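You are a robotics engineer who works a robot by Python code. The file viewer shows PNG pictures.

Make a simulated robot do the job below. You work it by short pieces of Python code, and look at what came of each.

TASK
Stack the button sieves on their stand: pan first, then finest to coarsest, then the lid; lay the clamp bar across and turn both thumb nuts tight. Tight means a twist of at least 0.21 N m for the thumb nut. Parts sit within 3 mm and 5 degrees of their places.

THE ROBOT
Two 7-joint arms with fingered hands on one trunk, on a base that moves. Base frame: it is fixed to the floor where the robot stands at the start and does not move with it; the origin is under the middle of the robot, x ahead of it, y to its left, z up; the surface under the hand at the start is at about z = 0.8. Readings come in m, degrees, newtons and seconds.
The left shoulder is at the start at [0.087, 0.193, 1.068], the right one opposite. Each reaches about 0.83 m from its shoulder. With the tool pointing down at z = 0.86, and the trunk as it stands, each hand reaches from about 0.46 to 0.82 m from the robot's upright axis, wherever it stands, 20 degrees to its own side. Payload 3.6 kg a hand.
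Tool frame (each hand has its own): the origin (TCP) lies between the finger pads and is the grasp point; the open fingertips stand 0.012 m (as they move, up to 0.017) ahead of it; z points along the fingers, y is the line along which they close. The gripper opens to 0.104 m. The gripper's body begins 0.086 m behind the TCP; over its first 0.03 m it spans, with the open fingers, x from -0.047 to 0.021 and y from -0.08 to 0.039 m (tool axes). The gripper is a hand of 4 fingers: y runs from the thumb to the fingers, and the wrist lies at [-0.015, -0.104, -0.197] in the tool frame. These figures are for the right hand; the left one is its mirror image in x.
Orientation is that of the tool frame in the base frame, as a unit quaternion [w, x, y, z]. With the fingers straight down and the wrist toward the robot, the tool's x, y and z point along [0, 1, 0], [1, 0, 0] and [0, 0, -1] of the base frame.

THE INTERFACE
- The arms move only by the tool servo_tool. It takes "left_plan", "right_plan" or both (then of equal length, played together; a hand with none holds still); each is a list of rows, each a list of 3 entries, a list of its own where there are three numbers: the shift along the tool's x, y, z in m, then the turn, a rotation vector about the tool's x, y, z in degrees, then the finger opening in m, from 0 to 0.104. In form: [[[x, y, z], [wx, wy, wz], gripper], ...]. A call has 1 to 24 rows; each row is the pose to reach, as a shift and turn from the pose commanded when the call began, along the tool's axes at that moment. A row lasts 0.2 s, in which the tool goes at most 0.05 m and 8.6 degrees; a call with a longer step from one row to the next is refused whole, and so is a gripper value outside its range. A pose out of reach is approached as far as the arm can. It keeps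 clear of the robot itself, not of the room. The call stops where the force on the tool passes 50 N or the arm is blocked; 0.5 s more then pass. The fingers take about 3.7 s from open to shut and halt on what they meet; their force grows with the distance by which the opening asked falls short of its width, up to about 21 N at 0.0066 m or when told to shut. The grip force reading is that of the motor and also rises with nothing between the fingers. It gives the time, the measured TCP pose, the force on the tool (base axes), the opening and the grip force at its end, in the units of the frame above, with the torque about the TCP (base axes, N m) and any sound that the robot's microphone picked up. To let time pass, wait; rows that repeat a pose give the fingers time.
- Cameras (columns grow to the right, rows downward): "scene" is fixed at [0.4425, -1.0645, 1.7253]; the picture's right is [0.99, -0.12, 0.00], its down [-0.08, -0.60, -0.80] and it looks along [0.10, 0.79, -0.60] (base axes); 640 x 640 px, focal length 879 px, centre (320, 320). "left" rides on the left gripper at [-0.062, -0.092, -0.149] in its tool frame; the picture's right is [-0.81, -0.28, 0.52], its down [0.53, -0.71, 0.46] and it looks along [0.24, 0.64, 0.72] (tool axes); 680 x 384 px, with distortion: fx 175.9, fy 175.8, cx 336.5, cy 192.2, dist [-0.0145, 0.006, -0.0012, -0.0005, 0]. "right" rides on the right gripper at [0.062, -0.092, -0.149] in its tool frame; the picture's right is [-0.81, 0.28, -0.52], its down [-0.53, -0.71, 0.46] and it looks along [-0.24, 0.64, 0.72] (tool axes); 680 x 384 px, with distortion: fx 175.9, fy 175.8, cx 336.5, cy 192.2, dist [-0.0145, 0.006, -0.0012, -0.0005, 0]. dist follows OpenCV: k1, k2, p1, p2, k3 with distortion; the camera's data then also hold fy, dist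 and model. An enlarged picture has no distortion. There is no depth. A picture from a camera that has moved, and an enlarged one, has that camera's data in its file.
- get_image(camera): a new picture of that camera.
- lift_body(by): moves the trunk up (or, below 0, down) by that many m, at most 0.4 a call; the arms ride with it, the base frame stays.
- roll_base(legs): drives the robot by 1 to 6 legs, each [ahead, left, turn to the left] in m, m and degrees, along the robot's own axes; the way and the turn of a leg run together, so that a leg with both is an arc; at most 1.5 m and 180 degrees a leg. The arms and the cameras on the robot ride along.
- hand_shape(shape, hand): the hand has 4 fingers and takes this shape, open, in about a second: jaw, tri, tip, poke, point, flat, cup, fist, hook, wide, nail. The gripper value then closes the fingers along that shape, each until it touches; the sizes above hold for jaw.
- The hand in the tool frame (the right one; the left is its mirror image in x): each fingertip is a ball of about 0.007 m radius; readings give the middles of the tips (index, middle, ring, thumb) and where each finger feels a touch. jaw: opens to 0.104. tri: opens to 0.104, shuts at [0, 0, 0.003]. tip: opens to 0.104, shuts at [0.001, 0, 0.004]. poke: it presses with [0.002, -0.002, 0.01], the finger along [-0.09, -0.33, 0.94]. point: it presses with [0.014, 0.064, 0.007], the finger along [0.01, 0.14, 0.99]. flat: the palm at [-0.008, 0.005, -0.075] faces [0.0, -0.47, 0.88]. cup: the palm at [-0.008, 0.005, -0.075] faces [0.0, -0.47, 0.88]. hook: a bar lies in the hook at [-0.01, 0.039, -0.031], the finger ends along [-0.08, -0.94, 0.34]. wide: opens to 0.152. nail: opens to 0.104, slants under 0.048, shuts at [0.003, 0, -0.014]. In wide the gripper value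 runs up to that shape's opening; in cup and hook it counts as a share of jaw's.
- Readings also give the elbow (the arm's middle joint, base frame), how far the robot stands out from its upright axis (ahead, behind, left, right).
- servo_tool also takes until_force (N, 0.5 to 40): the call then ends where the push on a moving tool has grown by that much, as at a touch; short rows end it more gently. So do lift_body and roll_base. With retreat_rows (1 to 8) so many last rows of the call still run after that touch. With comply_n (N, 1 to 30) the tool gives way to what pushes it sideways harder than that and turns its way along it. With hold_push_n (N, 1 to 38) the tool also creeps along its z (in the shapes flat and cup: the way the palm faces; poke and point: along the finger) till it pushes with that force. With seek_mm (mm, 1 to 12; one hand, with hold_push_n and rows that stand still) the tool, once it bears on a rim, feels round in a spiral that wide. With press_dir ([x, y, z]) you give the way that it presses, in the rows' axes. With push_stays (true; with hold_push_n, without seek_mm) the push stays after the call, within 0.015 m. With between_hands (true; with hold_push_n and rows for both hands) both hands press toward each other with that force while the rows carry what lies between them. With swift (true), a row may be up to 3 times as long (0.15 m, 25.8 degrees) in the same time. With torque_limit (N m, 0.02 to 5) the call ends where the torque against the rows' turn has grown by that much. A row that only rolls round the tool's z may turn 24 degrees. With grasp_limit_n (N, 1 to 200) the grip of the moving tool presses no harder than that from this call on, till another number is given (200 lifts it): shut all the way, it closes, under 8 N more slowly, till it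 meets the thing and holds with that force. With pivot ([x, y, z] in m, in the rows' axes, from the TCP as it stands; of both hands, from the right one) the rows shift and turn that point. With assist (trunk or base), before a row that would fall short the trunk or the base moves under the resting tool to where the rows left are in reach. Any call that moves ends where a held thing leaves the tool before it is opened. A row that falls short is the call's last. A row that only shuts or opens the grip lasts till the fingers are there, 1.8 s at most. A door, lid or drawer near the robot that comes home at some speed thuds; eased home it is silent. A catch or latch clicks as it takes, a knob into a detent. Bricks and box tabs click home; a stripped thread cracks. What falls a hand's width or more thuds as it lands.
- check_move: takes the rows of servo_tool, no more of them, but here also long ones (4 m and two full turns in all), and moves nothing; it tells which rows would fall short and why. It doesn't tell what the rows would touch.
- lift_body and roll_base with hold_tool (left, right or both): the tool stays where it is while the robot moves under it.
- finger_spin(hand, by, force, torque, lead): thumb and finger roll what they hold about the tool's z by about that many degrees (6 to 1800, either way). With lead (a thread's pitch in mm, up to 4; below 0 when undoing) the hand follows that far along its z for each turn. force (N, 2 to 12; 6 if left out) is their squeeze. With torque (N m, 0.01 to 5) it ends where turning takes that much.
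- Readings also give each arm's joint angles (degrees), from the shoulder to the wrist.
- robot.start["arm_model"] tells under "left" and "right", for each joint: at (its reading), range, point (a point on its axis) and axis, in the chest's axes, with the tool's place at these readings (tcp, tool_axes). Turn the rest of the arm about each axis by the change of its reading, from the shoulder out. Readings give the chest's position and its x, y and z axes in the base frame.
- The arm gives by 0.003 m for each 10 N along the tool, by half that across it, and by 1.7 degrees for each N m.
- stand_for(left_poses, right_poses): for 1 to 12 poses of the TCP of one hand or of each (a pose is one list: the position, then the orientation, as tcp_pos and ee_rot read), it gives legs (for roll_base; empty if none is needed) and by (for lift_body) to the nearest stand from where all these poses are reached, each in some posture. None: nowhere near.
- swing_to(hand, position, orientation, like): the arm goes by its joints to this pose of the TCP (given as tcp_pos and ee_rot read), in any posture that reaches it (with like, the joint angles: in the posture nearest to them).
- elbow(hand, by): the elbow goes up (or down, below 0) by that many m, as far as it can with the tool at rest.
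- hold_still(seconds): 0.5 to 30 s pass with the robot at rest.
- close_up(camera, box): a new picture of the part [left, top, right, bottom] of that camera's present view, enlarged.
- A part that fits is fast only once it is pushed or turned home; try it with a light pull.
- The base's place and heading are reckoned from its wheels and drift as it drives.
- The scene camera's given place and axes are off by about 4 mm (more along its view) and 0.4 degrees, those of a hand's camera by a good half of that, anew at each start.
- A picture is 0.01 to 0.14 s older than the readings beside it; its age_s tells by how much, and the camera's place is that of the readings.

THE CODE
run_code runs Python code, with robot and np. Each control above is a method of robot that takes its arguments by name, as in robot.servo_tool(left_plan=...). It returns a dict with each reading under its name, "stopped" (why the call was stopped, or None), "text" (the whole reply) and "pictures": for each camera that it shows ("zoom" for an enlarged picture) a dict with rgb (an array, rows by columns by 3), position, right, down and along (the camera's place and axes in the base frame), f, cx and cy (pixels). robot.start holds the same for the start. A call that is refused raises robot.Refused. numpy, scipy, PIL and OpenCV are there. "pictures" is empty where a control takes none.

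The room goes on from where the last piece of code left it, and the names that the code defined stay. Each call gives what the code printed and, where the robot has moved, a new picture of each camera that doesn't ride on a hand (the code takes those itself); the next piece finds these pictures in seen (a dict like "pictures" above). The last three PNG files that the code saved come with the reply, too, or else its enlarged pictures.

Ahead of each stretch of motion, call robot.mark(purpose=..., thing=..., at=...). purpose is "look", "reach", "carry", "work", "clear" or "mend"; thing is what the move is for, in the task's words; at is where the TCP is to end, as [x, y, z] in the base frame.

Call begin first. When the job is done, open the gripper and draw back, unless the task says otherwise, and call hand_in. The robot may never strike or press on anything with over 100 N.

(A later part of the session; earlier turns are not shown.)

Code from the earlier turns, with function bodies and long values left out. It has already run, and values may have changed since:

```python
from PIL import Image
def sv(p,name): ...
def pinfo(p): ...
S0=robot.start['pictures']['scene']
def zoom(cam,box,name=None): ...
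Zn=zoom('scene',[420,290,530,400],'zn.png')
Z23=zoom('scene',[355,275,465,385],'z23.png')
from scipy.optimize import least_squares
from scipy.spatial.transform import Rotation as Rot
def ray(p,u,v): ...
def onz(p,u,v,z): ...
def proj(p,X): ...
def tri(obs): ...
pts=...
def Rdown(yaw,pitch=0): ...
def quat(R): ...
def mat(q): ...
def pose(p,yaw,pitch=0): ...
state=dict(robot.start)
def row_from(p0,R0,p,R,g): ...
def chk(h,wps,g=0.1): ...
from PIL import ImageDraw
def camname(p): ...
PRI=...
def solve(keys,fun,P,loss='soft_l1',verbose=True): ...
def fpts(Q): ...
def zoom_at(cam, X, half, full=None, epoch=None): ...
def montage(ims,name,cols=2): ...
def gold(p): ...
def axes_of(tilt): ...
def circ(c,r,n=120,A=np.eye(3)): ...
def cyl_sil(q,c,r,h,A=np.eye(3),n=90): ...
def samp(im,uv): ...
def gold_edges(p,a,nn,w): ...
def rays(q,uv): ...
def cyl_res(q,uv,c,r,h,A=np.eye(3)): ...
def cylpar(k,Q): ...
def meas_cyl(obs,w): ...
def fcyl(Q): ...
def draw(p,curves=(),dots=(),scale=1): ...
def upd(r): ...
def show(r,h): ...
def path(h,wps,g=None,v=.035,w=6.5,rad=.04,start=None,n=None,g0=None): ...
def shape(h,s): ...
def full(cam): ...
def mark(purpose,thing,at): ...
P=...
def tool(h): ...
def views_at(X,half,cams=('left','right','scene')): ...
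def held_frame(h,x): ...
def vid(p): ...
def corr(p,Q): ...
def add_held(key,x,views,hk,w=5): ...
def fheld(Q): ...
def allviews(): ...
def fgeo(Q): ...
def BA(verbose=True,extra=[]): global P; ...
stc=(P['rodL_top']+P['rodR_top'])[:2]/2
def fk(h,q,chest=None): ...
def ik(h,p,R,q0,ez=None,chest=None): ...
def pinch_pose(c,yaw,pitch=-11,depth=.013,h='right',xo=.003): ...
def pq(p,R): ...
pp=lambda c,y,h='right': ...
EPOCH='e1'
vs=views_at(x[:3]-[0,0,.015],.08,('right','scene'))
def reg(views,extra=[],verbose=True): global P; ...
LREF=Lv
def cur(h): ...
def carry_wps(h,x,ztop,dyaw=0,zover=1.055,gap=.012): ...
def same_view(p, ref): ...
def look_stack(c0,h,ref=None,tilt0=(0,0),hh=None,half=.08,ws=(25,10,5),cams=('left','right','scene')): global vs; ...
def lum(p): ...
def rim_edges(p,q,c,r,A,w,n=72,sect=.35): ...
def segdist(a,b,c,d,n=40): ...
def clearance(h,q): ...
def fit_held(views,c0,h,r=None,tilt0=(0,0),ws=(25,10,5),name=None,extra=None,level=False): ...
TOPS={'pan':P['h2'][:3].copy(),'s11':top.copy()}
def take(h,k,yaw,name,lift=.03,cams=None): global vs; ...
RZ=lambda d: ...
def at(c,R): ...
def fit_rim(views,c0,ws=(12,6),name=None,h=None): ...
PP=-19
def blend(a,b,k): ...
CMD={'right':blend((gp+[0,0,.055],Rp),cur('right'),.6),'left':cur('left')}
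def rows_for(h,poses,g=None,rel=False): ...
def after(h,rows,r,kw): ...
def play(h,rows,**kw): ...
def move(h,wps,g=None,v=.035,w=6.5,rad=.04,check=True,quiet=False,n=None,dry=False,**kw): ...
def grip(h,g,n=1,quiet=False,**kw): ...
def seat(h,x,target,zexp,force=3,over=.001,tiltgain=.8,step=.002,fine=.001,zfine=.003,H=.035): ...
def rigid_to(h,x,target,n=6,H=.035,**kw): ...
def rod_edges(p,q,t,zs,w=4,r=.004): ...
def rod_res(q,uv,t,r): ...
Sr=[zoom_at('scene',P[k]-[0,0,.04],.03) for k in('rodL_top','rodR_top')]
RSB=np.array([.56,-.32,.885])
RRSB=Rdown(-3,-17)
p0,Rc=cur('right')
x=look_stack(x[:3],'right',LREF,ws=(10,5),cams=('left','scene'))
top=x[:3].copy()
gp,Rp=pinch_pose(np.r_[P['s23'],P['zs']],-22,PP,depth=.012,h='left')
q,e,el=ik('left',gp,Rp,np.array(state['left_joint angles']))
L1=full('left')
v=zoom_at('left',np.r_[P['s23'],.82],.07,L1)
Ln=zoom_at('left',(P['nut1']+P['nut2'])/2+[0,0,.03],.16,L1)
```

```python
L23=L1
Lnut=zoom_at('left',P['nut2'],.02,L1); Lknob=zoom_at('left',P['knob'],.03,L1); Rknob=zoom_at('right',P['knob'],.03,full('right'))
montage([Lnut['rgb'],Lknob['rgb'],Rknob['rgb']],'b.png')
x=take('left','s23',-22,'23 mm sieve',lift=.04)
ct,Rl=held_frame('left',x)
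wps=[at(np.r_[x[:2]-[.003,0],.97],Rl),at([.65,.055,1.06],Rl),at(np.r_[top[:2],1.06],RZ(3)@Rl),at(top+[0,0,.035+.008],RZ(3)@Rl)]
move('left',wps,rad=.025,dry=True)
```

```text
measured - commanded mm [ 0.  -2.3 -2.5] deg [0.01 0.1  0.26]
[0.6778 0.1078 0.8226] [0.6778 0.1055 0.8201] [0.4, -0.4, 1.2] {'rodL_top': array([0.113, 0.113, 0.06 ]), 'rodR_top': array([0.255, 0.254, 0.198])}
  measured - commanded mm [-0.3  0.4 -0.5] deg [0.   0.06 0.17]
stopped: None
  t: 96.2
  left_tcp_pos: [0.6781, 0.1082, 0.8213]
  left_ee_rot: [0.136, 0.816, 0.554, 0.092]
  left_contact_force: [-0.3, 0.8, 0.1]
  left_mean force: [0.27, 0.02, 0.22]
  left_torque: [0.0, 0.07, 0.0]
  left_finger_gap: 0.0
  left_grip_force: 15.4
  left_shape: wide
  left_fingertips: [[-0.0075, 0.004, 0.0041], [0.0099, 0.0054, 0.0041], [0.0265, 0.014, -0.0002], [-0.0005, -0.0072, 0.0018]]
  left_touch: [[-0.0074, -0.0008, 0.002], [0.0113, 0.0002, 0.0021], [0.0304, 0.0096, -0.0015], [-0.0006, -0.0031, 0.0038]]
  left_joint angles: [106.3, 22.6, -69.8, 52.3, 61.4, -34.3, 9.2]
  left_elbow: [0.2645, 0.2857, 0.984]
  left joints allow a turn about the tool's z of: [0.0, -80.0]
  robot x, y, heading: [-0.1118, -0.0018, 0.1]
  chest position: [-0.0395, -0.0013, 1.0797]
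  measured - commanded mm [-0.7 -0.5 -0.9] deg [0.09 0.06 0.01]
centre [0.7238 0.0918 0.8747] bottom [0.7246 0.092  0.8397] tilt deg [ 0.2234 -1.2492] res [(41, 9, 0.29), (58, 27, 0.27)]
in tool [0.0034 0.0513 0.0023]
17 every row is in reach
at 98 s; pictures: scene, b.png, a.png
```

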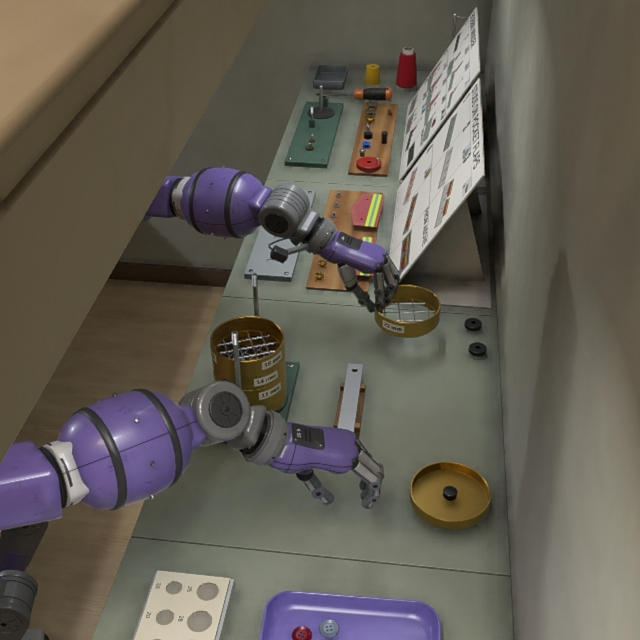

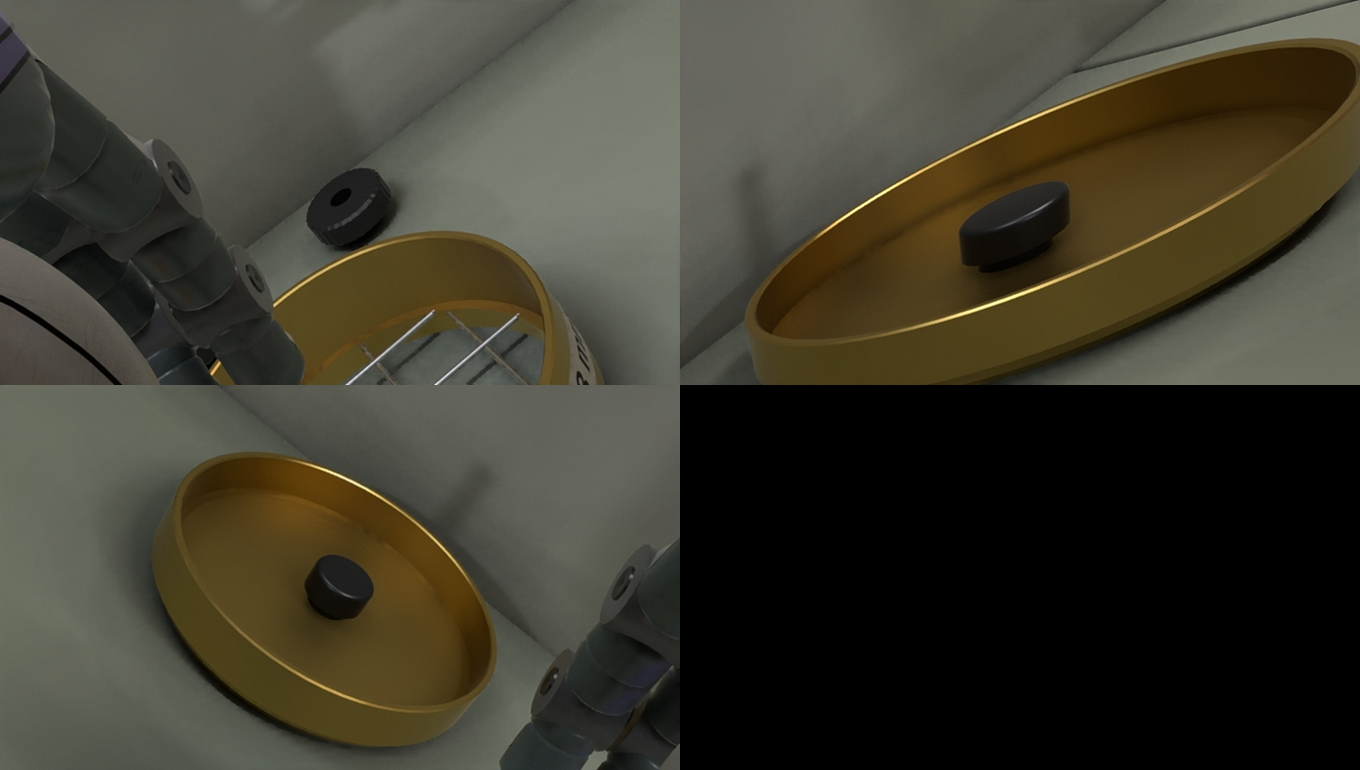

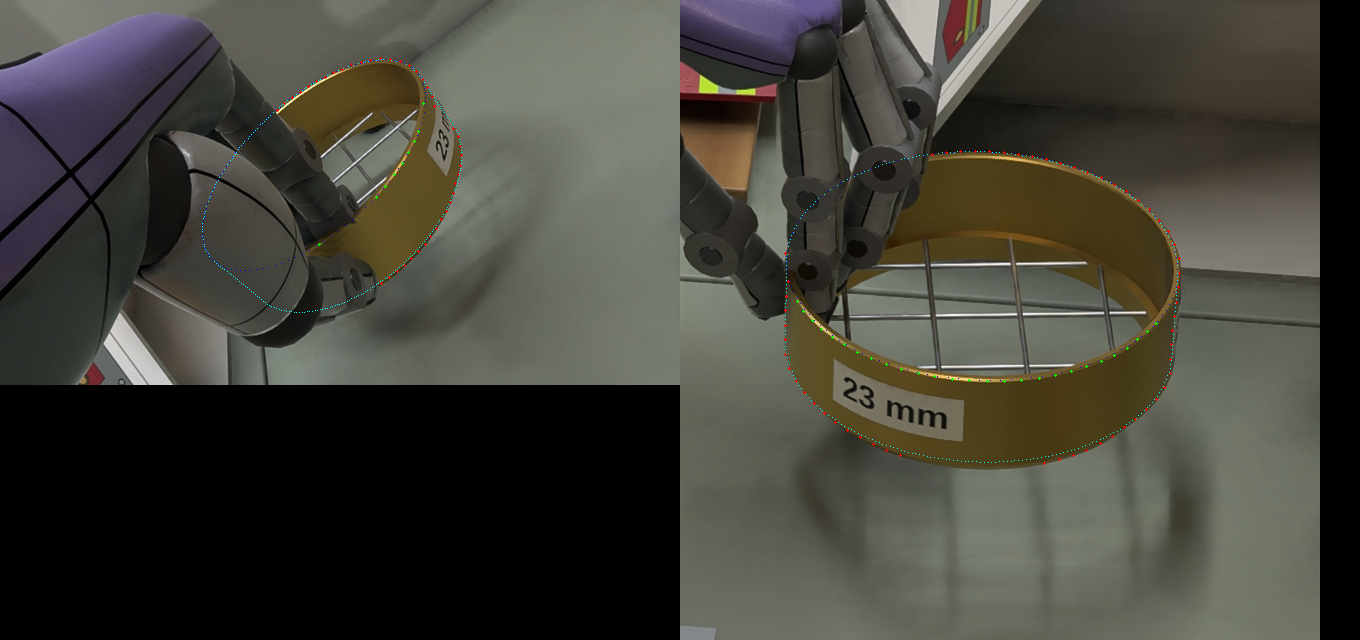

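```python
x2=x.copy(); x2[3:]*=.3; ct,Rl=held_frame('left',x2)
wps=[at(np.r_[x[:2]-[.003,0],.97],Rl),at([.65,.055,1.06],Rl),at(np.r_[top[:2],1.06],RZ(3)@Rl),at(top+[0,0,.035+.008],RZ(3)@Rl)]
mark('carry','23 mm sieve',wps[-1][0]-[0,0,.015])
r=move('left',wps,rad=.025,v=.032)
p0,Rc=cur('left'); c0=p0+Rc@ct; print(c0,top)
x=look_stack(c0,'left',None,ws=(25,12,8,5),cams=('left','scene'))
t2=fit_rim(vs,top,name='b.png')
print('in tool',Rc.T@(x[:3]-p0))
for k in pts: print(k,proj(corr(vs[0],P),P[k]))
```

```text
measured - commanded mm [-1.7 -0.3 -0.3] deg [-0.01  0.06  0.05]
stopped: None
  t: 102.0
  left_tcp_pos: [0.405, -0.0275, 0.9586]
  left_ee_rot: [0.131, 0.801, 0.576, 0.092]
  left_contact_force: [0.0, 0.7, -1.3]
  left_torque: [0.01, 0.09, -0.05]
  left_finger_gap: 0.0
  left_grip_force: 15.3
  left_shape: wide
  left_fingertips: [[-0.0059, 0.0042, 0.0041], [0.0099, 0.0049, 0.0042], [0.0279, 0.0123, -0.0001], [-0.0008, -0.0097, 0.0023]]
  left_touch: [[-0.0061, -0.0001, 0.0016], [0.0109, -0.0013, 0.002], [0.0303, 0.0066, -0.0022], [0.0005, -0.0033, 0.0033]]
  left_joint angles: [120.9, 29.7, -77.2, 126.4, 40.4, -86.4, 74.6]
  left_elbow: [0.2609, 0.3198, 1.054]
  left joints allow a turn about the tool's z of: [230.0, -100.0]
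  robot x, y, heading: [-0.1118, -0.0018, 0.1]
  chest position: [-0.0393, -0.0014, 1.0792]
[ 0.4521 -0.0404  0.9726] [ 0.4537 -0.0402  0.9299]
centre [ 0.4539 -0.0389  0.972 ] bottom [ 0.4552 -0.0389  0.9371] tilt deg [-0.0002 -2.1324] res [(27, 12, 0.75), (40, 21, 0.23)]
rim [ 0.4527 -0.0412  0.9302] [(11, 25, 0.89), (14, 19, 0.35)]
in tool [0.0055 0.0523 0.0032]
screw_nearL [[361.3944 483.5743]]
screw_farL [[328.7142 323.0473]]
screw_nearR [[665.6795 314.2139]]
screw_farR [[549.7483 183.4123]]
rodL_top [[114.8383 193.1074]]
rodR_top [[404.5005 -24.8921]]
holeL [[311.1133 206.7511]]
holeR [[461.4095 103.61  ]]
nut1 [[182.0246 188.1909]]
nut2 [[226.9932 152.3337]]
knob [[482.985  -20.4076]]
at 102 s; pictures: scene, a.png, b.png
```

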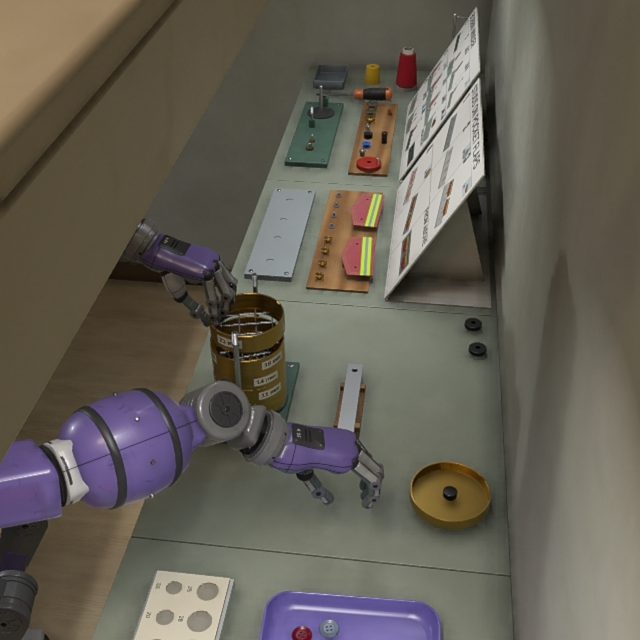

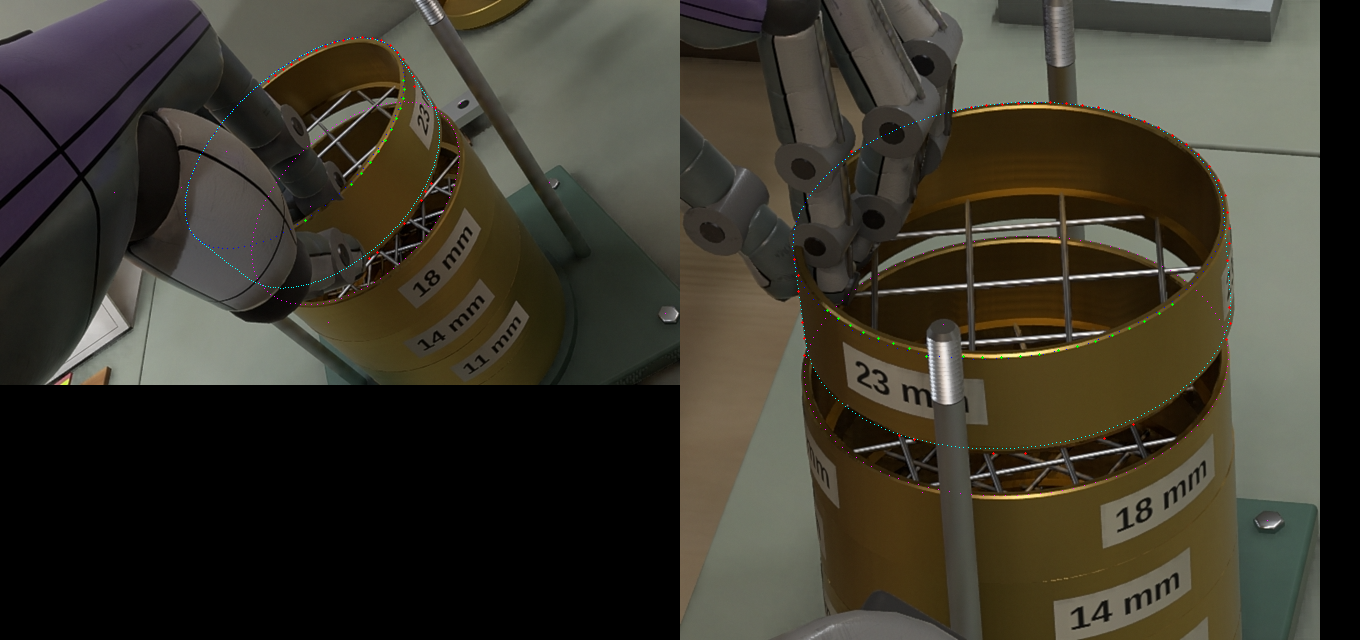

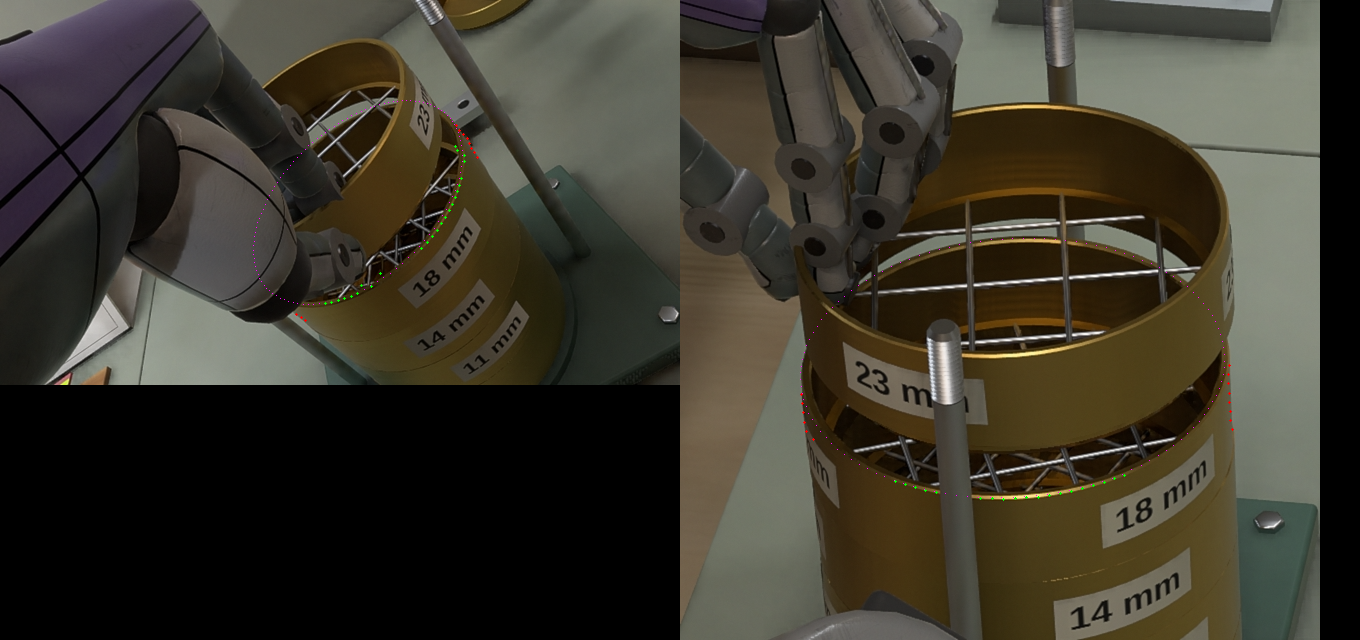

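```python
def reg_view(ps,points=(),rods=(),rims=(),ws=(7,4),sig=(.0012,.15)):
    global P
    ps=ps if isinstance(ps,list) else [ps]
    v=vid(ps[0]); PRI[v]=np.r_[[sig[0]]*3,[np.radians(sig[1])]*3]
    for w in ws:
        RO=[(p,P[k],rod_edges(p,corr(p,P),P[k],zs,w,.00385)) for p,k,zs in rods]
        RI=[(p,c,rim_edges(p,corr(p,P),c,P['Ro'][0],np.eye(3),w,n=90,sect=.2)) for p,c in rims]
        def f(Q):
            r=[(proj(corr(p,Q),Q[k])[0]-[u,vv])/.6 for p,k,(u,vv) in points]
            r+=[rod_res(corr(p,Q),uv,t,.00385)/.0004 for p,t,uv in RO if len(uv)]
            r+=[(cyl_res(corr(p,Q),uv,c,P['Ro'][0],1e-6)-.0003)/.0005 for p,c,uv in RI if len(uv)]
            return np.concatenate(r)
        P=solve([v],f,P,loss='soft_l1',verbose=w==ws[-1])
reg_view(vs[0],[(vs[0],'screw_nearR',(668,314.5)),(vs[0],'holeR',(463,104))],[(vs[0],'rodR_top',np.linspace(.86,.97,20))],[(vs[0],top)])
x=fit_held(vs,x[:3],.028,tilt0=x[3:],ws=(8,5),name='a.png')
t2=fit_rim(vs,top)
```

```text
v_l_0.2587_-0.0433_1.0704 [-0.0021 -0.0002 -0.0011  0.      0.0007 -0.0015] +- [0.4 0.4 0.6 1.7 1.5 1.3]
rms 0.49508395241819386 68
centre [ 0.4548 -0.0386  0.9722] bottom [ 0.4558 -0.0389  0.9372] tilt deg [-0.5253 -1.5553] res [(30, 14, 0.21), (35, 22, 0.09)]
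rim [ 0.4537 -0.0405  0.9299] [(12, 22, 0.27), (14, 20, 0.55)]
at 102 s; pictures: a.png
```

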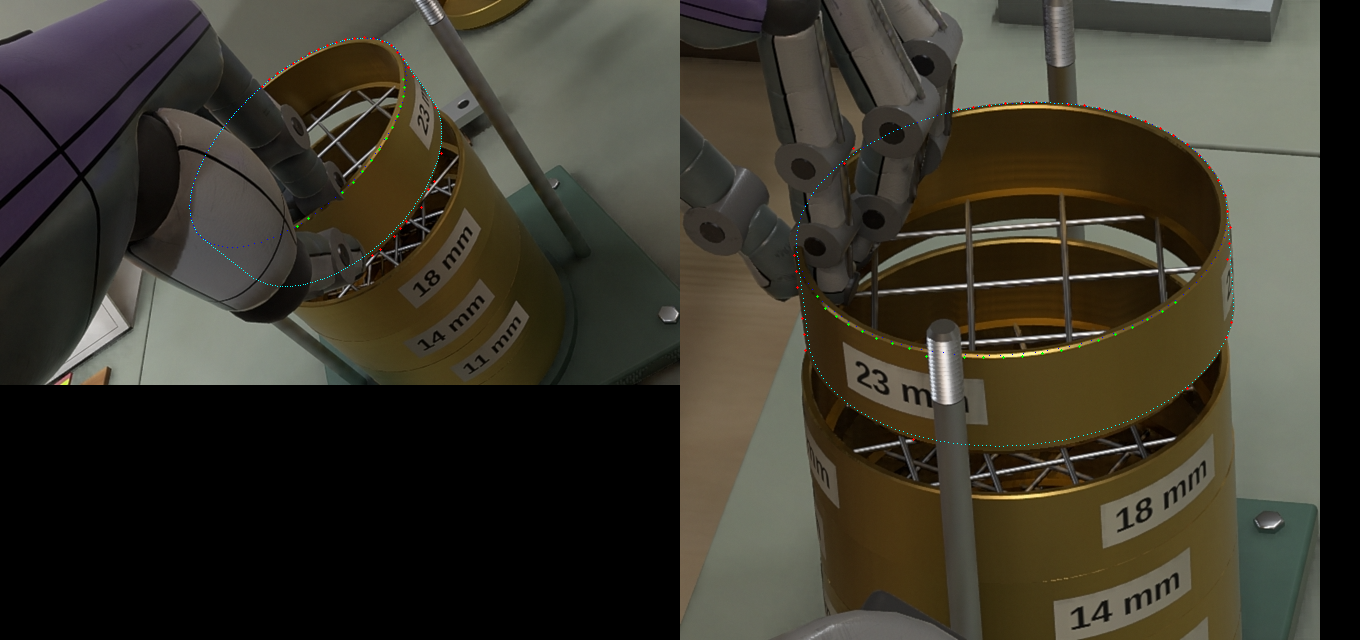

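```python
c0=seat('left',x,(top[:2]+t2[:2])/2,top[2]+.028,tiltgain=1)
x=look_stack(c0,'left',None,ws=(15,8,5),cams=('left','scene'))
```

```text
measured - commanded mm [ 0.5 -0.6  0.6] deg [-0.12 -0.11  0.04]
stopped: None
  t: 104.2
  left_tcp_pos: [0.4041, -0.0297, 0.9454]
  left_ee_rot: [0.121, 0.803, 0.578, 0.084]
  left_contact_force: [-0.4, -0.3, 1.0]
  left_torque: [0.02, 0.05, -0.01]
  left_finger_gap: 0.0
  left_grip_force: 14.5
  left_shape: wide
  left_fingertips: [[-0.0059, 0.0042, 0.0041], [0.0099, 0.0049, 0.0042], [0.0279, 0.0123, -0.0001], [-0.0006, -0.0078, 0.0021]]
  left_touch: [[-0.0054, 0.0004, 0.0021], [0.0116, -0.0012, 0.002], [0.0299, 0.0062, -0.0012], [0.0004, -0.0046, 0.0039]]
  left_joint angles: [119.6, 29.3, -77.8, 125.8, 40.2, -86.2, 74.4]
  left_elbow: [0.2614, 0.3188, 1.0509]
  left joints allow a turn about the tool's z of: [230.0, -100.0]
  robot x, y, heading: [-0.1118, -0.0018, 0.1]
  chest position: [-0.0395, -0.0014, 1.0792]
part by hand [ 0.4543 -0.0408  0.9577]
centre [ 0.4536 -0.0404  0.9583] bottom [ 0.4536 -0.0402  0.9233] tilt deg [ 0.3108 -0.0394] res [(23, 11, 0.18), (33, 19, 0.27)]
at 104 s; pictures: scene, a.png
```

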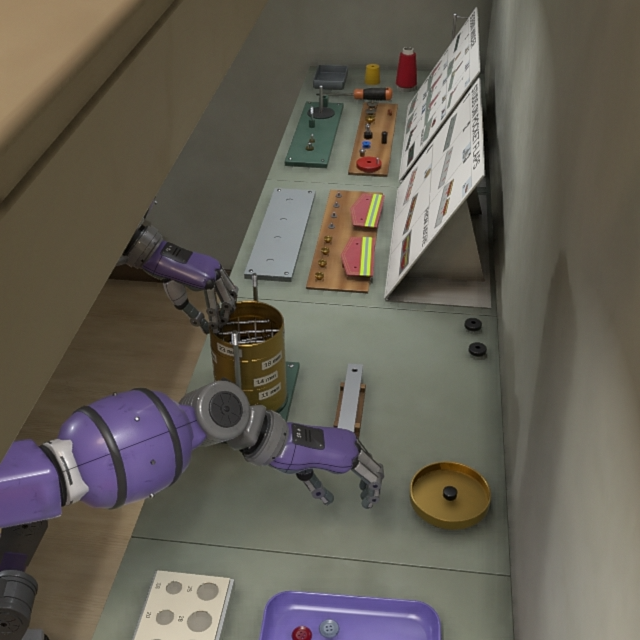

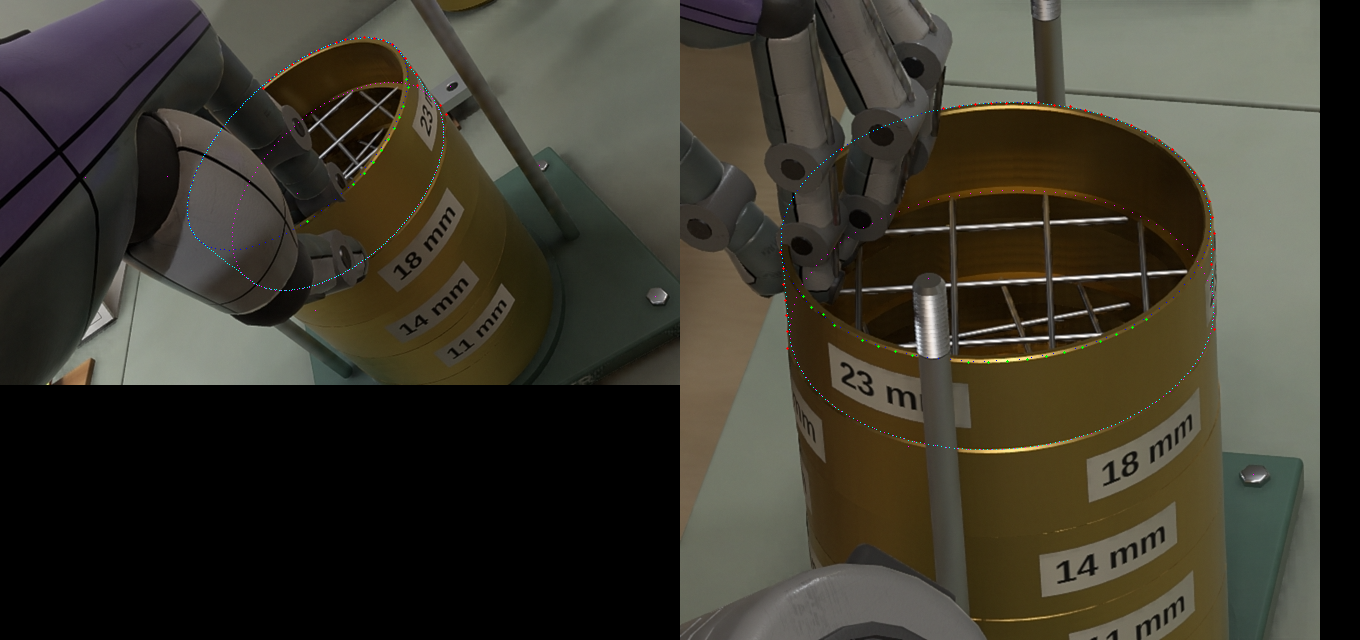

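```python
top=x[:3].copy(); TOPS['s23']=top.copy()
UV_=np.array([[np.cos(np.radians(-14.25)),np.sin(np.radians(-14.25))],[-np.sin(np.radians(-14.25)),np.cos(np.radians(-14.25))]])
def tuv(p): p=np.array(p); return np.concatenate([(p[...,:2]-stc)@UV_.T,p[...,2:]],-1)
def fuv(u,v,z): return np.r_[stc+np.array([u,v])@UV_,z]
def spheres(h,q,chest=None):
    p,R,J=fk(h,q,chest); m=1 if h=='right' else -1
    w=J[5]; d=(J[4]-w)/np.linalg.norm(J[4]-w); S=[]
    for s,r in [(0,.045),(.05,.036),(.085,.05),(.12,.058),(.155,.05),(.2,.04),(.24,.045)]: S.append((w+d*s,r,'fore%.2f'%s))
    S.append((J[3],.062,'elbow'))
    T=lambda a:p+R@(np.array(a)*[m,1,1])
    S+=[(T([-.015,-.062,-.141]),.036,'flange'),(T([-.015,-.04,-.113]),.031,'palm1'),(T([0,-.012,-.1]),.022,'palm2'),(T([-.025,-.012,-.1]),.022,'palm2'),(T([.004,.02,-.08]),.02,'kn'),(T([-.026,.02,-.078]),.02,'kn'),(T([.064,-.097,-.155]),.02,'cam'),(T([0,-.04,-.07]),.018,'thumb')]
    return S
sc=robot.get_image(camera='scene')['pictures']['scene']; sc['cam']='scene'
z=zoom('scene',[0,200,400,600]); z['cam']='scene'; im=Image.fromarray(z['rgb']).resize((1280,1280)); d=ImageDraw.Draw(im); q=corr(z,P)
for h in('left','right'):
    for c,r,n in spheres(h,state[h+'_joint angles']):
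        u,v=proj(q,c)[0]*2; rr=r*z['f']*2/((c-q['position'])@q['along']); d.ellipse((u-rr,v-rr,u+rr,v+rr),outline='yellow')
im.save('a.png')
Ze=zoom('scene',[360,160,520,320],'b.png'); Ze['cam']='scene'
print('easel foot',tuv(onz(corr(Z23,P),172,148,.80)),'base corner',tuv(onz(corr(Zn,P),414,108,.80)),'wall',tuv(onz(corr(Zn,P),449,154,.80)),tuv(onz(corr(Zn,P),471,600,.80)))
print('wall by left',[tuv(onz(corr(Ln,P),u/2,v/2,.80)) for u,v in[(690,378),(1000,138),(1170,10)]])
print('easel top',tri([(corr(S0,P),484,178),(corr(L23,P),182,121)]),tuv(tri([(corr(S0,P),484,178),(corr(L23,P),182,121)])[0]))
for k in ['nut1','nut2','holeL','holeR','rodL_top','rodR_top','knob']: print(k,tuv(P[k]))
```

```text
easel foot [0.1867 0.3034 0.8   ] base corner [0.3781 0.302  0.8   ] wall [0.3881 0.2792 0.8   ] [0.3875 0.0729 0.8   ]
wall by left [array([0.3835, 0.2056, 0.8   ]), array([0.387 , 0.0202, 0.8   ]), array([ 0.386 , -0.0707,  0.8   ])]
easel top (array([0.8535, 0.1661, 1.0612]), [1.0, 1.0]) [0.337  0.2978 1.0612]
nut1 [0.3444 0.2367 0.8141]
nut2 [0.3508 0.168  0.8141]
holeL [0.1541 0.0718 0.824 ]
holeR [ 0.1542 -0.0718  0.824 ]
rodL_top [-0.      0.0715  0.9958]
rodR_top [ 0.     -0.0715  0.9957]
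knob [ 0.3078 -0.1634  0.8213]
at 104 s; pictures: a.png, b.png
```

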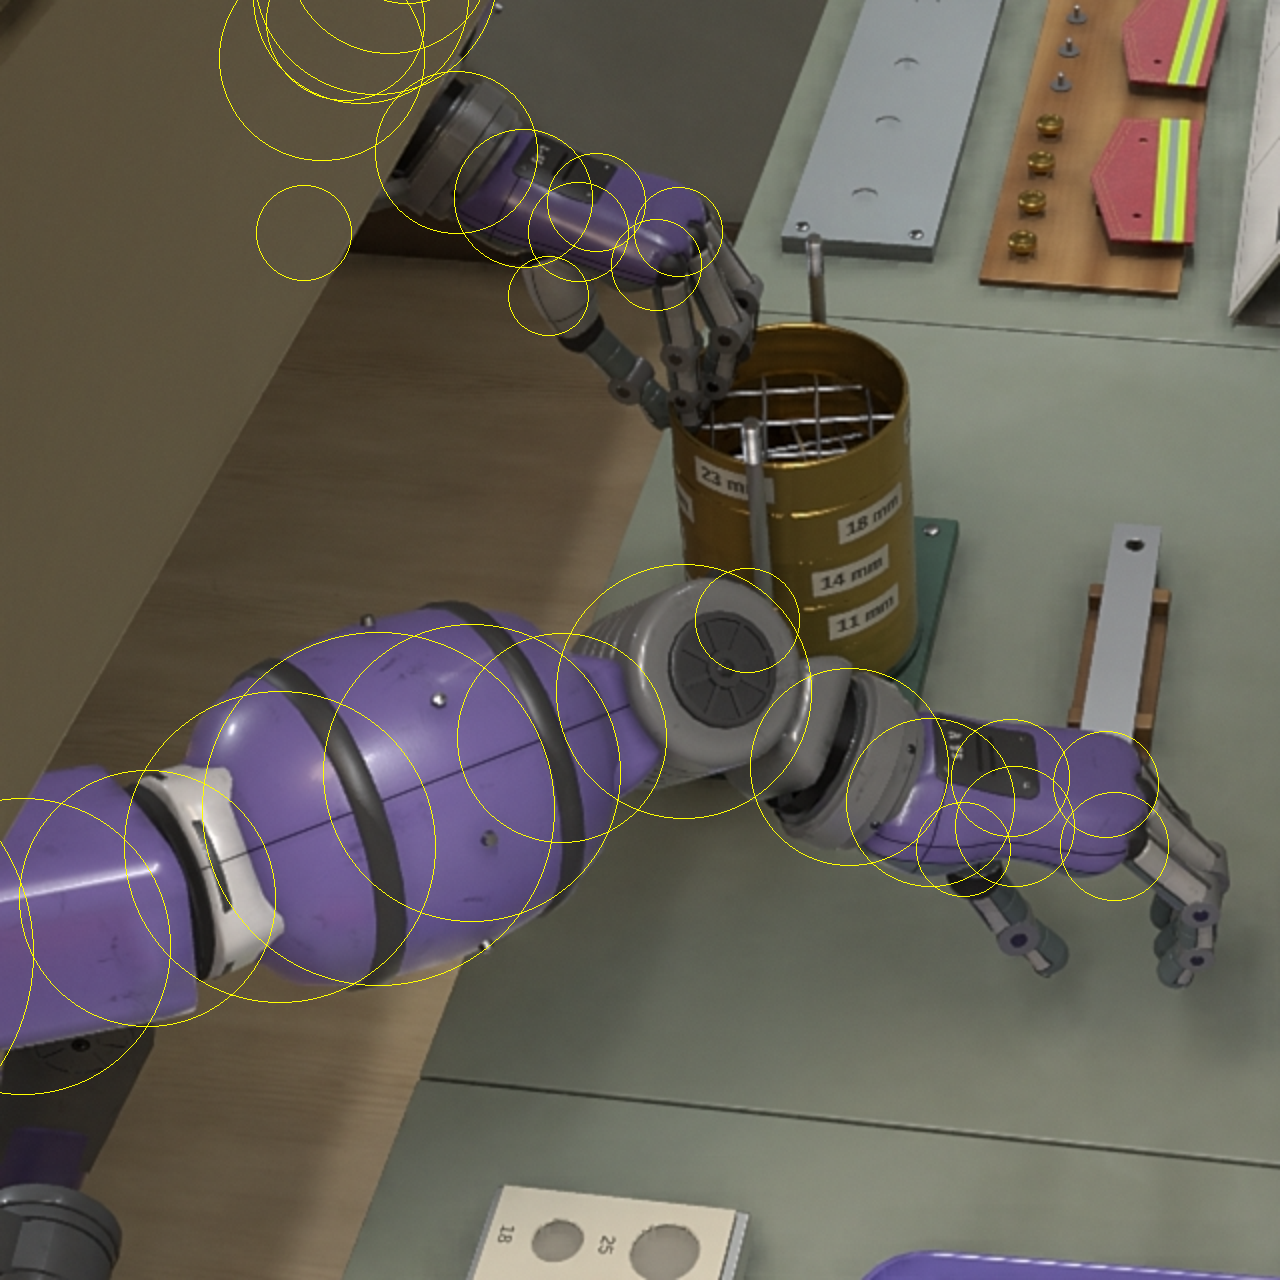

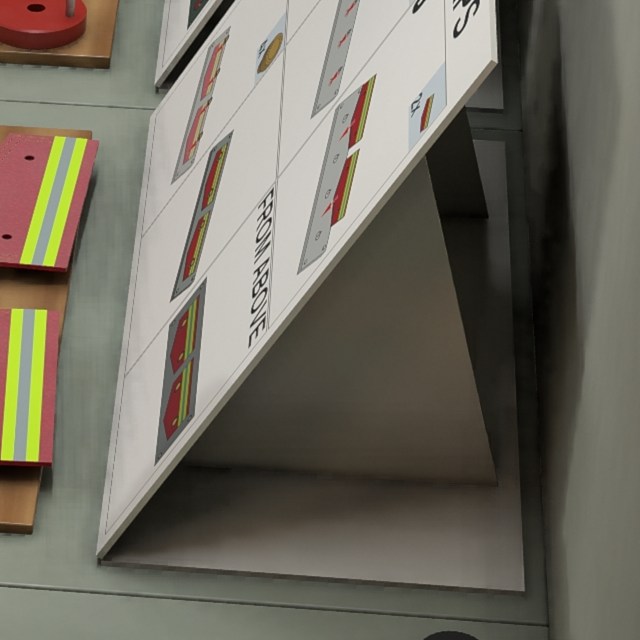

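```python
def spheres(h,q,chest=None):
    p,R,J=fk(h,q,chest); m=1 if h=='right' else -1
    w=J[5]; d=(J[4]-w)/np.linalg.norm(J[4]-w); S=[]
    for s,r in [(0,.045),(.05,.038),(.085,.052),(.125,.06),(.16,.053),(.2,.04),(.24,.045)]: S.append((w+d*s,r,'fore%.2f'%s))
    S.append((J[3],.062,'elbow'))
    T=lambda a:p+R@(np.array(a)*[m,1,1])
    S+=[(T([-.015,-.08,-.165]),.036,'neck'),(T([-.015,-.062,-.141]),.036,'flange'),(T([-.015,-.04,-.113]),.031,'palm1'),(T([0,-.012,-.1]),.022,'palm2'),(T([-.025,-.012,-.1]),.022,'palm2'),(T([.004,.02,-.08]),.02,'kn'),(T([-.026,.02,-.078]),.02,'kn'),(T([.064,-.097,-.155]),.02,'cam'),(T([0,-.04,-.07]),.018,'thumb')]
    return S
def clear2(h,q,chest=None,ztop=.975,n=3):
    out=[]
    for c,r,nm in spheres(h,q,chest):
        for on,xy,R_,zt in [('rodL',P['rodL_top'][:2],.004,.996),('rodR',P['rodR_top'][:2],.004,.996),('stack',stc,.0545,ztop)]:
            out.append((round(float(np.hypot(max(0,np.linalg.norm(c[:2]-xy)-R_),max(0,c[2]-zt))-r),3),nm,on))
    return sorted(out)[:n]
def Rt(yaw,pitch=0,roll=0): return Rdown(yaw)@Rot.from_euler('y',roll,degrees=True).as_matrix()@Rot.from_euler('x',pitch,degrees=True).as_matrix()
YAW=-14.25
barc=(P['holeL']+P['holeR'])/2
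q0=np.array(state['right_joint angles']); CA=np.array(state['chest axes']).T
print(Rt(0,0,20)[:,2])
for bx,by in [(0,0),(0,-.08),(.04,-.08)]:
    ch=(np.array([.0705+bx,by,1.08]),CA); print('base',bx,by)
    for pit,rol in [(0,0),(0,-10),(6,0),(10,0),(6,-10),(6,30)]:
        R=Rt(YAW,pit,rol); p=barc-[0,0,.004]-R@[-.004,0,.004]
        for ez in (1.06,1.14):
            q,e,el=ik('right',p,R,q0,ez=ez,chest=ch); print('  ',pit,rol,q,e,el,clear2('right',q,ch))
```

```text
[ 0.      0.342  -0.9397]
base 0 0
   0 0 [ 123.   29.  -97.   99. -129.   80.  -90.] 0.0 [ 0.373 -0.32   1.06 ] [(-0.014, 'neck', 'stack'), (-0.001, 'flange', 'stack'), (0.0, 'fore0.00', 'stack')]
   0 0 [ 141.   24. -121.   99. -118.   65.  -80.] 0.0 [ 0.375 -0.295  1.14 ] [(-0.011, 'neck', 'stack'), (0.001, 'fore0.00', 'stack'), (0.002, 'flange', 'stack')]
   0 -10 [ 123.   23.  -98.   93. -129.   89.  -95.] 0.0 [ 0.386 -0.288  1.06 ] [(-0.012, 'neck', 'stack'), (-0.006, 'fore0.00', 'stack'), (-0.002, 'fore0.12', 'rodR')]
   0 -10 [ 141.   17. -121.   93. -114.   73.  -86.] 0.0 [ 0.385 -0.261  1.14 ] [(-0.007, 'neck', 'stack'), (0.004, 'flange', 'stack'), (0.004, 'fore0.00', 'stack')]
   6 0 [ 123.   29.  -95.   94. -122.   80.  -96.] 0.0 [ 0.375 -0.317  1.06 ] [(0.009, 'neck', 'stack'), (0.014, 'fore0.00', 'stack'), (0.019, 'flange', 'stack')]
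   6 0 [ 141.   23. -120.   94. -109.   64.  -88.] 0.0 [ 0.375 -0.294  1.14 ] [(0.006, 'neck', 'stack'), (0.014, 'fore0.00', 'stack'), (0.015, 'flange', 'stack')]
   10 0 [ 123.   28.  -94.   90. -118.   80. -100.] 0.0 [ 0.376 -0.313  1.06 ] [(0.023, 'neck', 'stack'), (0.025, 'fore0.00', 'stack'), (0.031, 'flange', 'stack')]
   10 0 [ 141.   23. -120.   90. -103.   63.  -93.] 0.0 [ 0.376 -0.291  1.14 ] [(0.023, 'neck', 'stack'), (0.026, 'fore0.00', 'stack'), (0.031, 'flange', 'stack')]
   6 -10 [ 123.   22.  -96.   88. -123.   89. -100.] 0.0 [ 0.387 -0.283  1.06 ] [(0.007, 'neck', 'stack'), (0.008, 'fore0.12', 'rodR'), (0.01, 'fore0.00', 'stack')]
   6 -10 [ 141.   17. -121.   88. -106.   72.  -92.] 0.0 [ 0.385 -0.258  1.14 ] [(0.012, 'neck', 'stack'), (0.016, 'fore0.00', 'stack'), (0.021, 'flange', 'stack')]
   6 30 [ 124.   46. -102.  104. -125.   45.  -82.] 0.0 [ 0.326 -0.395  1.06 ] [(0.021, 'cam', 'stack'), (0.039, 'fore0.00', 'rodR'), (0.044, 'fore0.00', 'stack')]
   6 30 [ 144.   38. -131.  104. -126.   30.  -65.] 0.0 [ 0.338 -0.366  1.14 ] [(0.014, 'cam', 'stack'), (0.037, 'fore0.00', 'rodR'), (0.041, 'fore0.00', 'stack')]
base 0 -0.08
   0 0 [ 123.   16.  -97.   90. -128.   83.  -86.] 0.0 [ 0.395 -0.33   1.06 ] [(-0.011, 'neck', 'stack'), (0.0, 'fore0.00', 'stack'), (0.004, 'flange', 'stack')]
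   0 0 [ 140.   10. -120.   90. -113.   67.  -76.] 0.0 [ 0.391 -0.303  1.14 ] [(-0.013, 'neck', 'stack'), (-0.001, 'fore0.00', 'stack'), (0.001, 'flange', 'stack')]
   0 -10 [ 124.    9.  -98.   83. -127.   90.  -93.] 0.0 [ 0.4   -0.294  1.06 ] [(-0.01, 'neck', 'stack'), (0.002, 'flange', 'stack'), (0.003, 'fore0.00', 'stack')]
   0 -10 [ 140.    3. -121.   83. -108.   73.  -84.] 0.0 [ 0.392 -0.265  1.14 ] [(-0.013, 'neck', 'stack'), (-0.001, 'fore0.00', 'stack'), (0.0, 'flange', 'stack')]
   6 0 [ 123.   15.  -95.   86. -122.   82.  -92.] 0.0 [ 0.396 -0.328  1.06 ] [(0.003, 'neck', 'stack'), (0.012, 'flange', 'stack'), (0.012, 'fore0.00', 'stack')]
   6 0 [ 140.   10. -119.   86. -105.   65.  -84.] 0.0 [ 0.391 -0.303  1.14 ] [(0.004, 'neck', 'stack'), (0.012, 'fore0.00', 'stack'), (0.013, 'flange', 'stack')]
   10 0 [ 123.   15.  -94.   82. -117.   82.  -96.] 0.0 [ 0.396 -0.325  1.06 ] [(0.02, 'neck', 'stack'), (0.024, 'fore0.00', 'stack'), (0.028, 'flange', 'stack')]
   10 0 [ 140.   10. -120.   82.  -99.   64.  -89.] 0.0 [ 0.391 -0.301  1.14 ] [(0.021, 'neck', 'stack'), (0.022, 'fore0.00', 'stack'), (0.03, 'flange', 'stack')]
   6 -10 [ 123.    8.  -96.   78. -122.   90.  -98.] 0.0 [ 0.4   -0.289  1.06 ] [(0.004, 'neck', 'stack'), (0.009, 'fore0.00', 'stack'), (0.01, 'fore0.12', 'rodR')]
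   6 -10 [ 140.    3. -121.   78. -100.   72.  -91.] 0.0 [ 0.392 -0.262  1.14 ] [(0.007, 'neck', 'stack'), (0.012, 'fore0.00', 'stack'), (0.016, 'flange', 'stack')]
   6 30 [ 124.   33. -102.  101. -129.   50.  -72.] 0.0 [ 0.364 -0.419  1.06 ] [(0.017, 'cam', 'stack'), (0.034, 'fore0.00', 'rodR'), (0.039, 'fore0.00', 'stack')]
   6 30 [ 142.   26. -127.  101. -128.   36.  -55.] 0.0 [ 0.37  -0.388  1.14 ] [(0.016, 'cam', 'stack'), (0.036, 'fore0.00', 'rodR'), (0.04, 'fore0.00', 'stack')]
base 0.04 -0.08
   0 0 [ 123.   18.  -98.  100. -129.   88.  -80.] 0.0 [ 0.433 -0.342  1.06 ] [(-0.014, 'neck', 'stack'), (-0.004, 'fore0.00', 'stack'), (0.003, 'flange', 'stack')]
   0 0 [ 140.   13. -118.  100. -117.   73.  -70.] 0.0 [ 0.429 -0.317  1.14 ] [(-0.01, 'neck', 'stack'), (-0.002, 'fore0.00', 'stack'), (0.005, 'flange', 'stack')]
   0 -10 [ 124.   12.  -98.   93. -127.   95.  -86.] 0.0 [ 0.439 -0.307  1.06 ] [(-0.006, 'neck', 'stack'), (0.002, 'fore0.00', 'stack'), (0.007, 'flange', 'stack')]
   0 -10 [ 140.    6. -118.   93. -111.   79.  -77.] 0.0 [ 0.432 -0.281  1.14 ] [(-0.01, 'neck', 'stack'), (0.0, 'fore0.00', 'stack'), (0.003, 'flange', 'stack')]
   6 0 [ 123.   18.  -95.   96. -123.   86.  -85.] 0.0 [ 0.433 -0.342  1.06 ] [(0.008, 'neck', 'stack'), (0.014, 'fore0.00', 'stack'), (0.017, 'flange', 'stack')]
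   6 0 [ 140.   14. -117.   96. -109.   70.  -77.] 0.0 [ 0.429 -0.32   1.14 ] [(0.011, 'neck', 'stack'), (0.013, 'fore0.00', 'stack'), (0.021, 'flange', 'stack')]
   10 0 [ 123.   18.  -94.   93. -118.   86.  -88.] 0.0 [ 0.433 -0.341  1.06 ] [(0.02, 'neck', 'stack'), (0.025, 'fore0.00', 'stack'), (0.028, 'flange', 'stack')]
   10 0 [ 140.   14. -116.   93. -104.   69.  -82.] 0.0 [ 0.429 -0.32   1.14 ] [(0.024, 'neck', 'stack'), (0.027, 'fore0.00', 'stack'), (0.03, 'flange', 'stack')]
   6 -10 [ 123.   11.  -96.   89. -122.   94.  -91.] 0.0 [ 0.439 -0.305  1.06 ] [(0.005, 'neck', 'stack'), (0.009, 'fore0.00', 'stack'), (0.015, 'flange', 'stack')]
   6 -10 [ 140.    6. -117.   89. -104.   77.  -83.] 0.0 [ 0.432 -0.282  1.14 ] [(0.006, 'neck', 'stack'), (0.014, 'flange', 'stack'), (0.014, 'fore0.00', 'stack')]
   6 30 [ 124.   36. -103.  111. -134.   55.  -65.] 0.0 [ 0.396 -0.434  1.06 ] [(0.014, 'cam', 'stack'), (0.034, 'fore0.00', 'rodR'), (0.038, 'fore0.00', 'stack')]
   6 30 [ 142.   29. -126.  111. -134.   42.  -48.] 0.0 [ 0.403 -0.403  1.14 ] [(0.013, 'cam', 'stack'), (0.034, 'fore0.00', 'rodR'), (0.038, 'fore0.00', 'stack')]
at 104 s; pictures: none, as the robot has not moved
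```

```python
LSB=np.array([.405,.185,1.03]); RLSB=Rdown(-52,-5)
p0,Rc=cur('left')
wps=[(np.r_[p0[:2],1.03],Rc),(LSB,RLSB)]
move('left',wps,rad=.03,dry=True)
mark('clear','23 mm sieve',LSB)
grip('left',.024,quiet=True)
r=move('left',wps,rad=.03,g=.04)
vsA=views_at(top-[0,0,.02],.085,('left','scene')); LA=vsA[0]
mark('reach','lid',np.r_[P['lid'],.82])
def roll(legs,ep,**kw):
    global EPOCH
    r=upd(robot.roll_base(legs=legs,**kw)); P[ep]=P[EPOCH].copy(); PRI[ep]=PRI['e1']; EPOCH=ep
    for h in CMD: CMD[h]=cur(h)
    print(r['stopped'],state['robot x, y, heading'],'left',cur('left')[0],'right',cur('right')[0],state['left_elbow'],state['right_elbow'])
    return r
r=roll([[.11,0,0]],'e2')
L3=full('left'); sv(L3,'b.png')
LB=zoom_at('left',top-[0,0,.02],.11,L3)
draw(LB,[(proj(corr(LB,P),circ(top,P['Ro'][0],400)),'magenta')],[(proj(corr(LB,P),P[k]),'red') for k in pts],2).save('a.png')
for k in pts: print(k,2*proj(corr(LB,P),P[k]))
```

```text
11 every row is in reach
  measured - commanded mm [ 0.9 -0.9 -0.9] deg [-0.08 -0.07  0.02]
  measured - commanded mm [ 1.6  0.9 -0.6] deg [-0.02  0.14 -0.03]
stopped: None
  t: 108.3
  left_tcp_pos: [0.4071, 0.1863, 1.0295]
  left_ee_rot: [0.041, 0.945, 0.326, 0.013]
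  left_contact_force: [0.4, -0.4, -0.5]
  left_torque: [-0.01, 0.03, -0.02]
  left_finger_gap: 0.0397
  left_grip_force: 0.0
  left_shape: wide
  left_fingertips: [[-0.0054, 0.0269, 0.0041], [0.0103, 0.0272, 0.0043], [0.0275, 0.027, -0.0007], [0.0, -0.0281, 0.004]]
  left_joint angles: [120.4, 60.4, -56.5, 105.8, 100.7, -77.6, -4.9]
  left_elbow: [0.1514, 0.4533, 1.0728]
  left joints allow a turn about the tool's z of: [140.0, -200.0]
  robot x, y, heading: [-0.1118, -0.0018, 0.1]
  chest position: [-0.0394, -0.0014, 1.0798]
None [-0.0029, 0.0007, 0.0] left [0.5116 0.1845 1.0294] right [ 0.6691 -0.3203  0.8847] [0.2563, 0.4479, 1.071] [0.2551, -0.454, 1.0864]
screw_nearL [[714.5851 866.2252]]
screw_farL [[416.6854 796.9762]]
screw_nearR [[866.5115 473.1307]]
screw_farR [[570.5288 474.075 ]]
rodL_top [[430.986  428.5916]]
rodR_top [[638.9058  33.5418]]
holeL [[200.945  716.5646]]
holeR [[331.8329 477.7893]]
nut1 [[-200.9575  911.5807]]
nut2 [[-142.2343  805.8   ]]
knob [[171.9774 369.0685]]
at 110 s; pictures: scene, b.png, a.png
```

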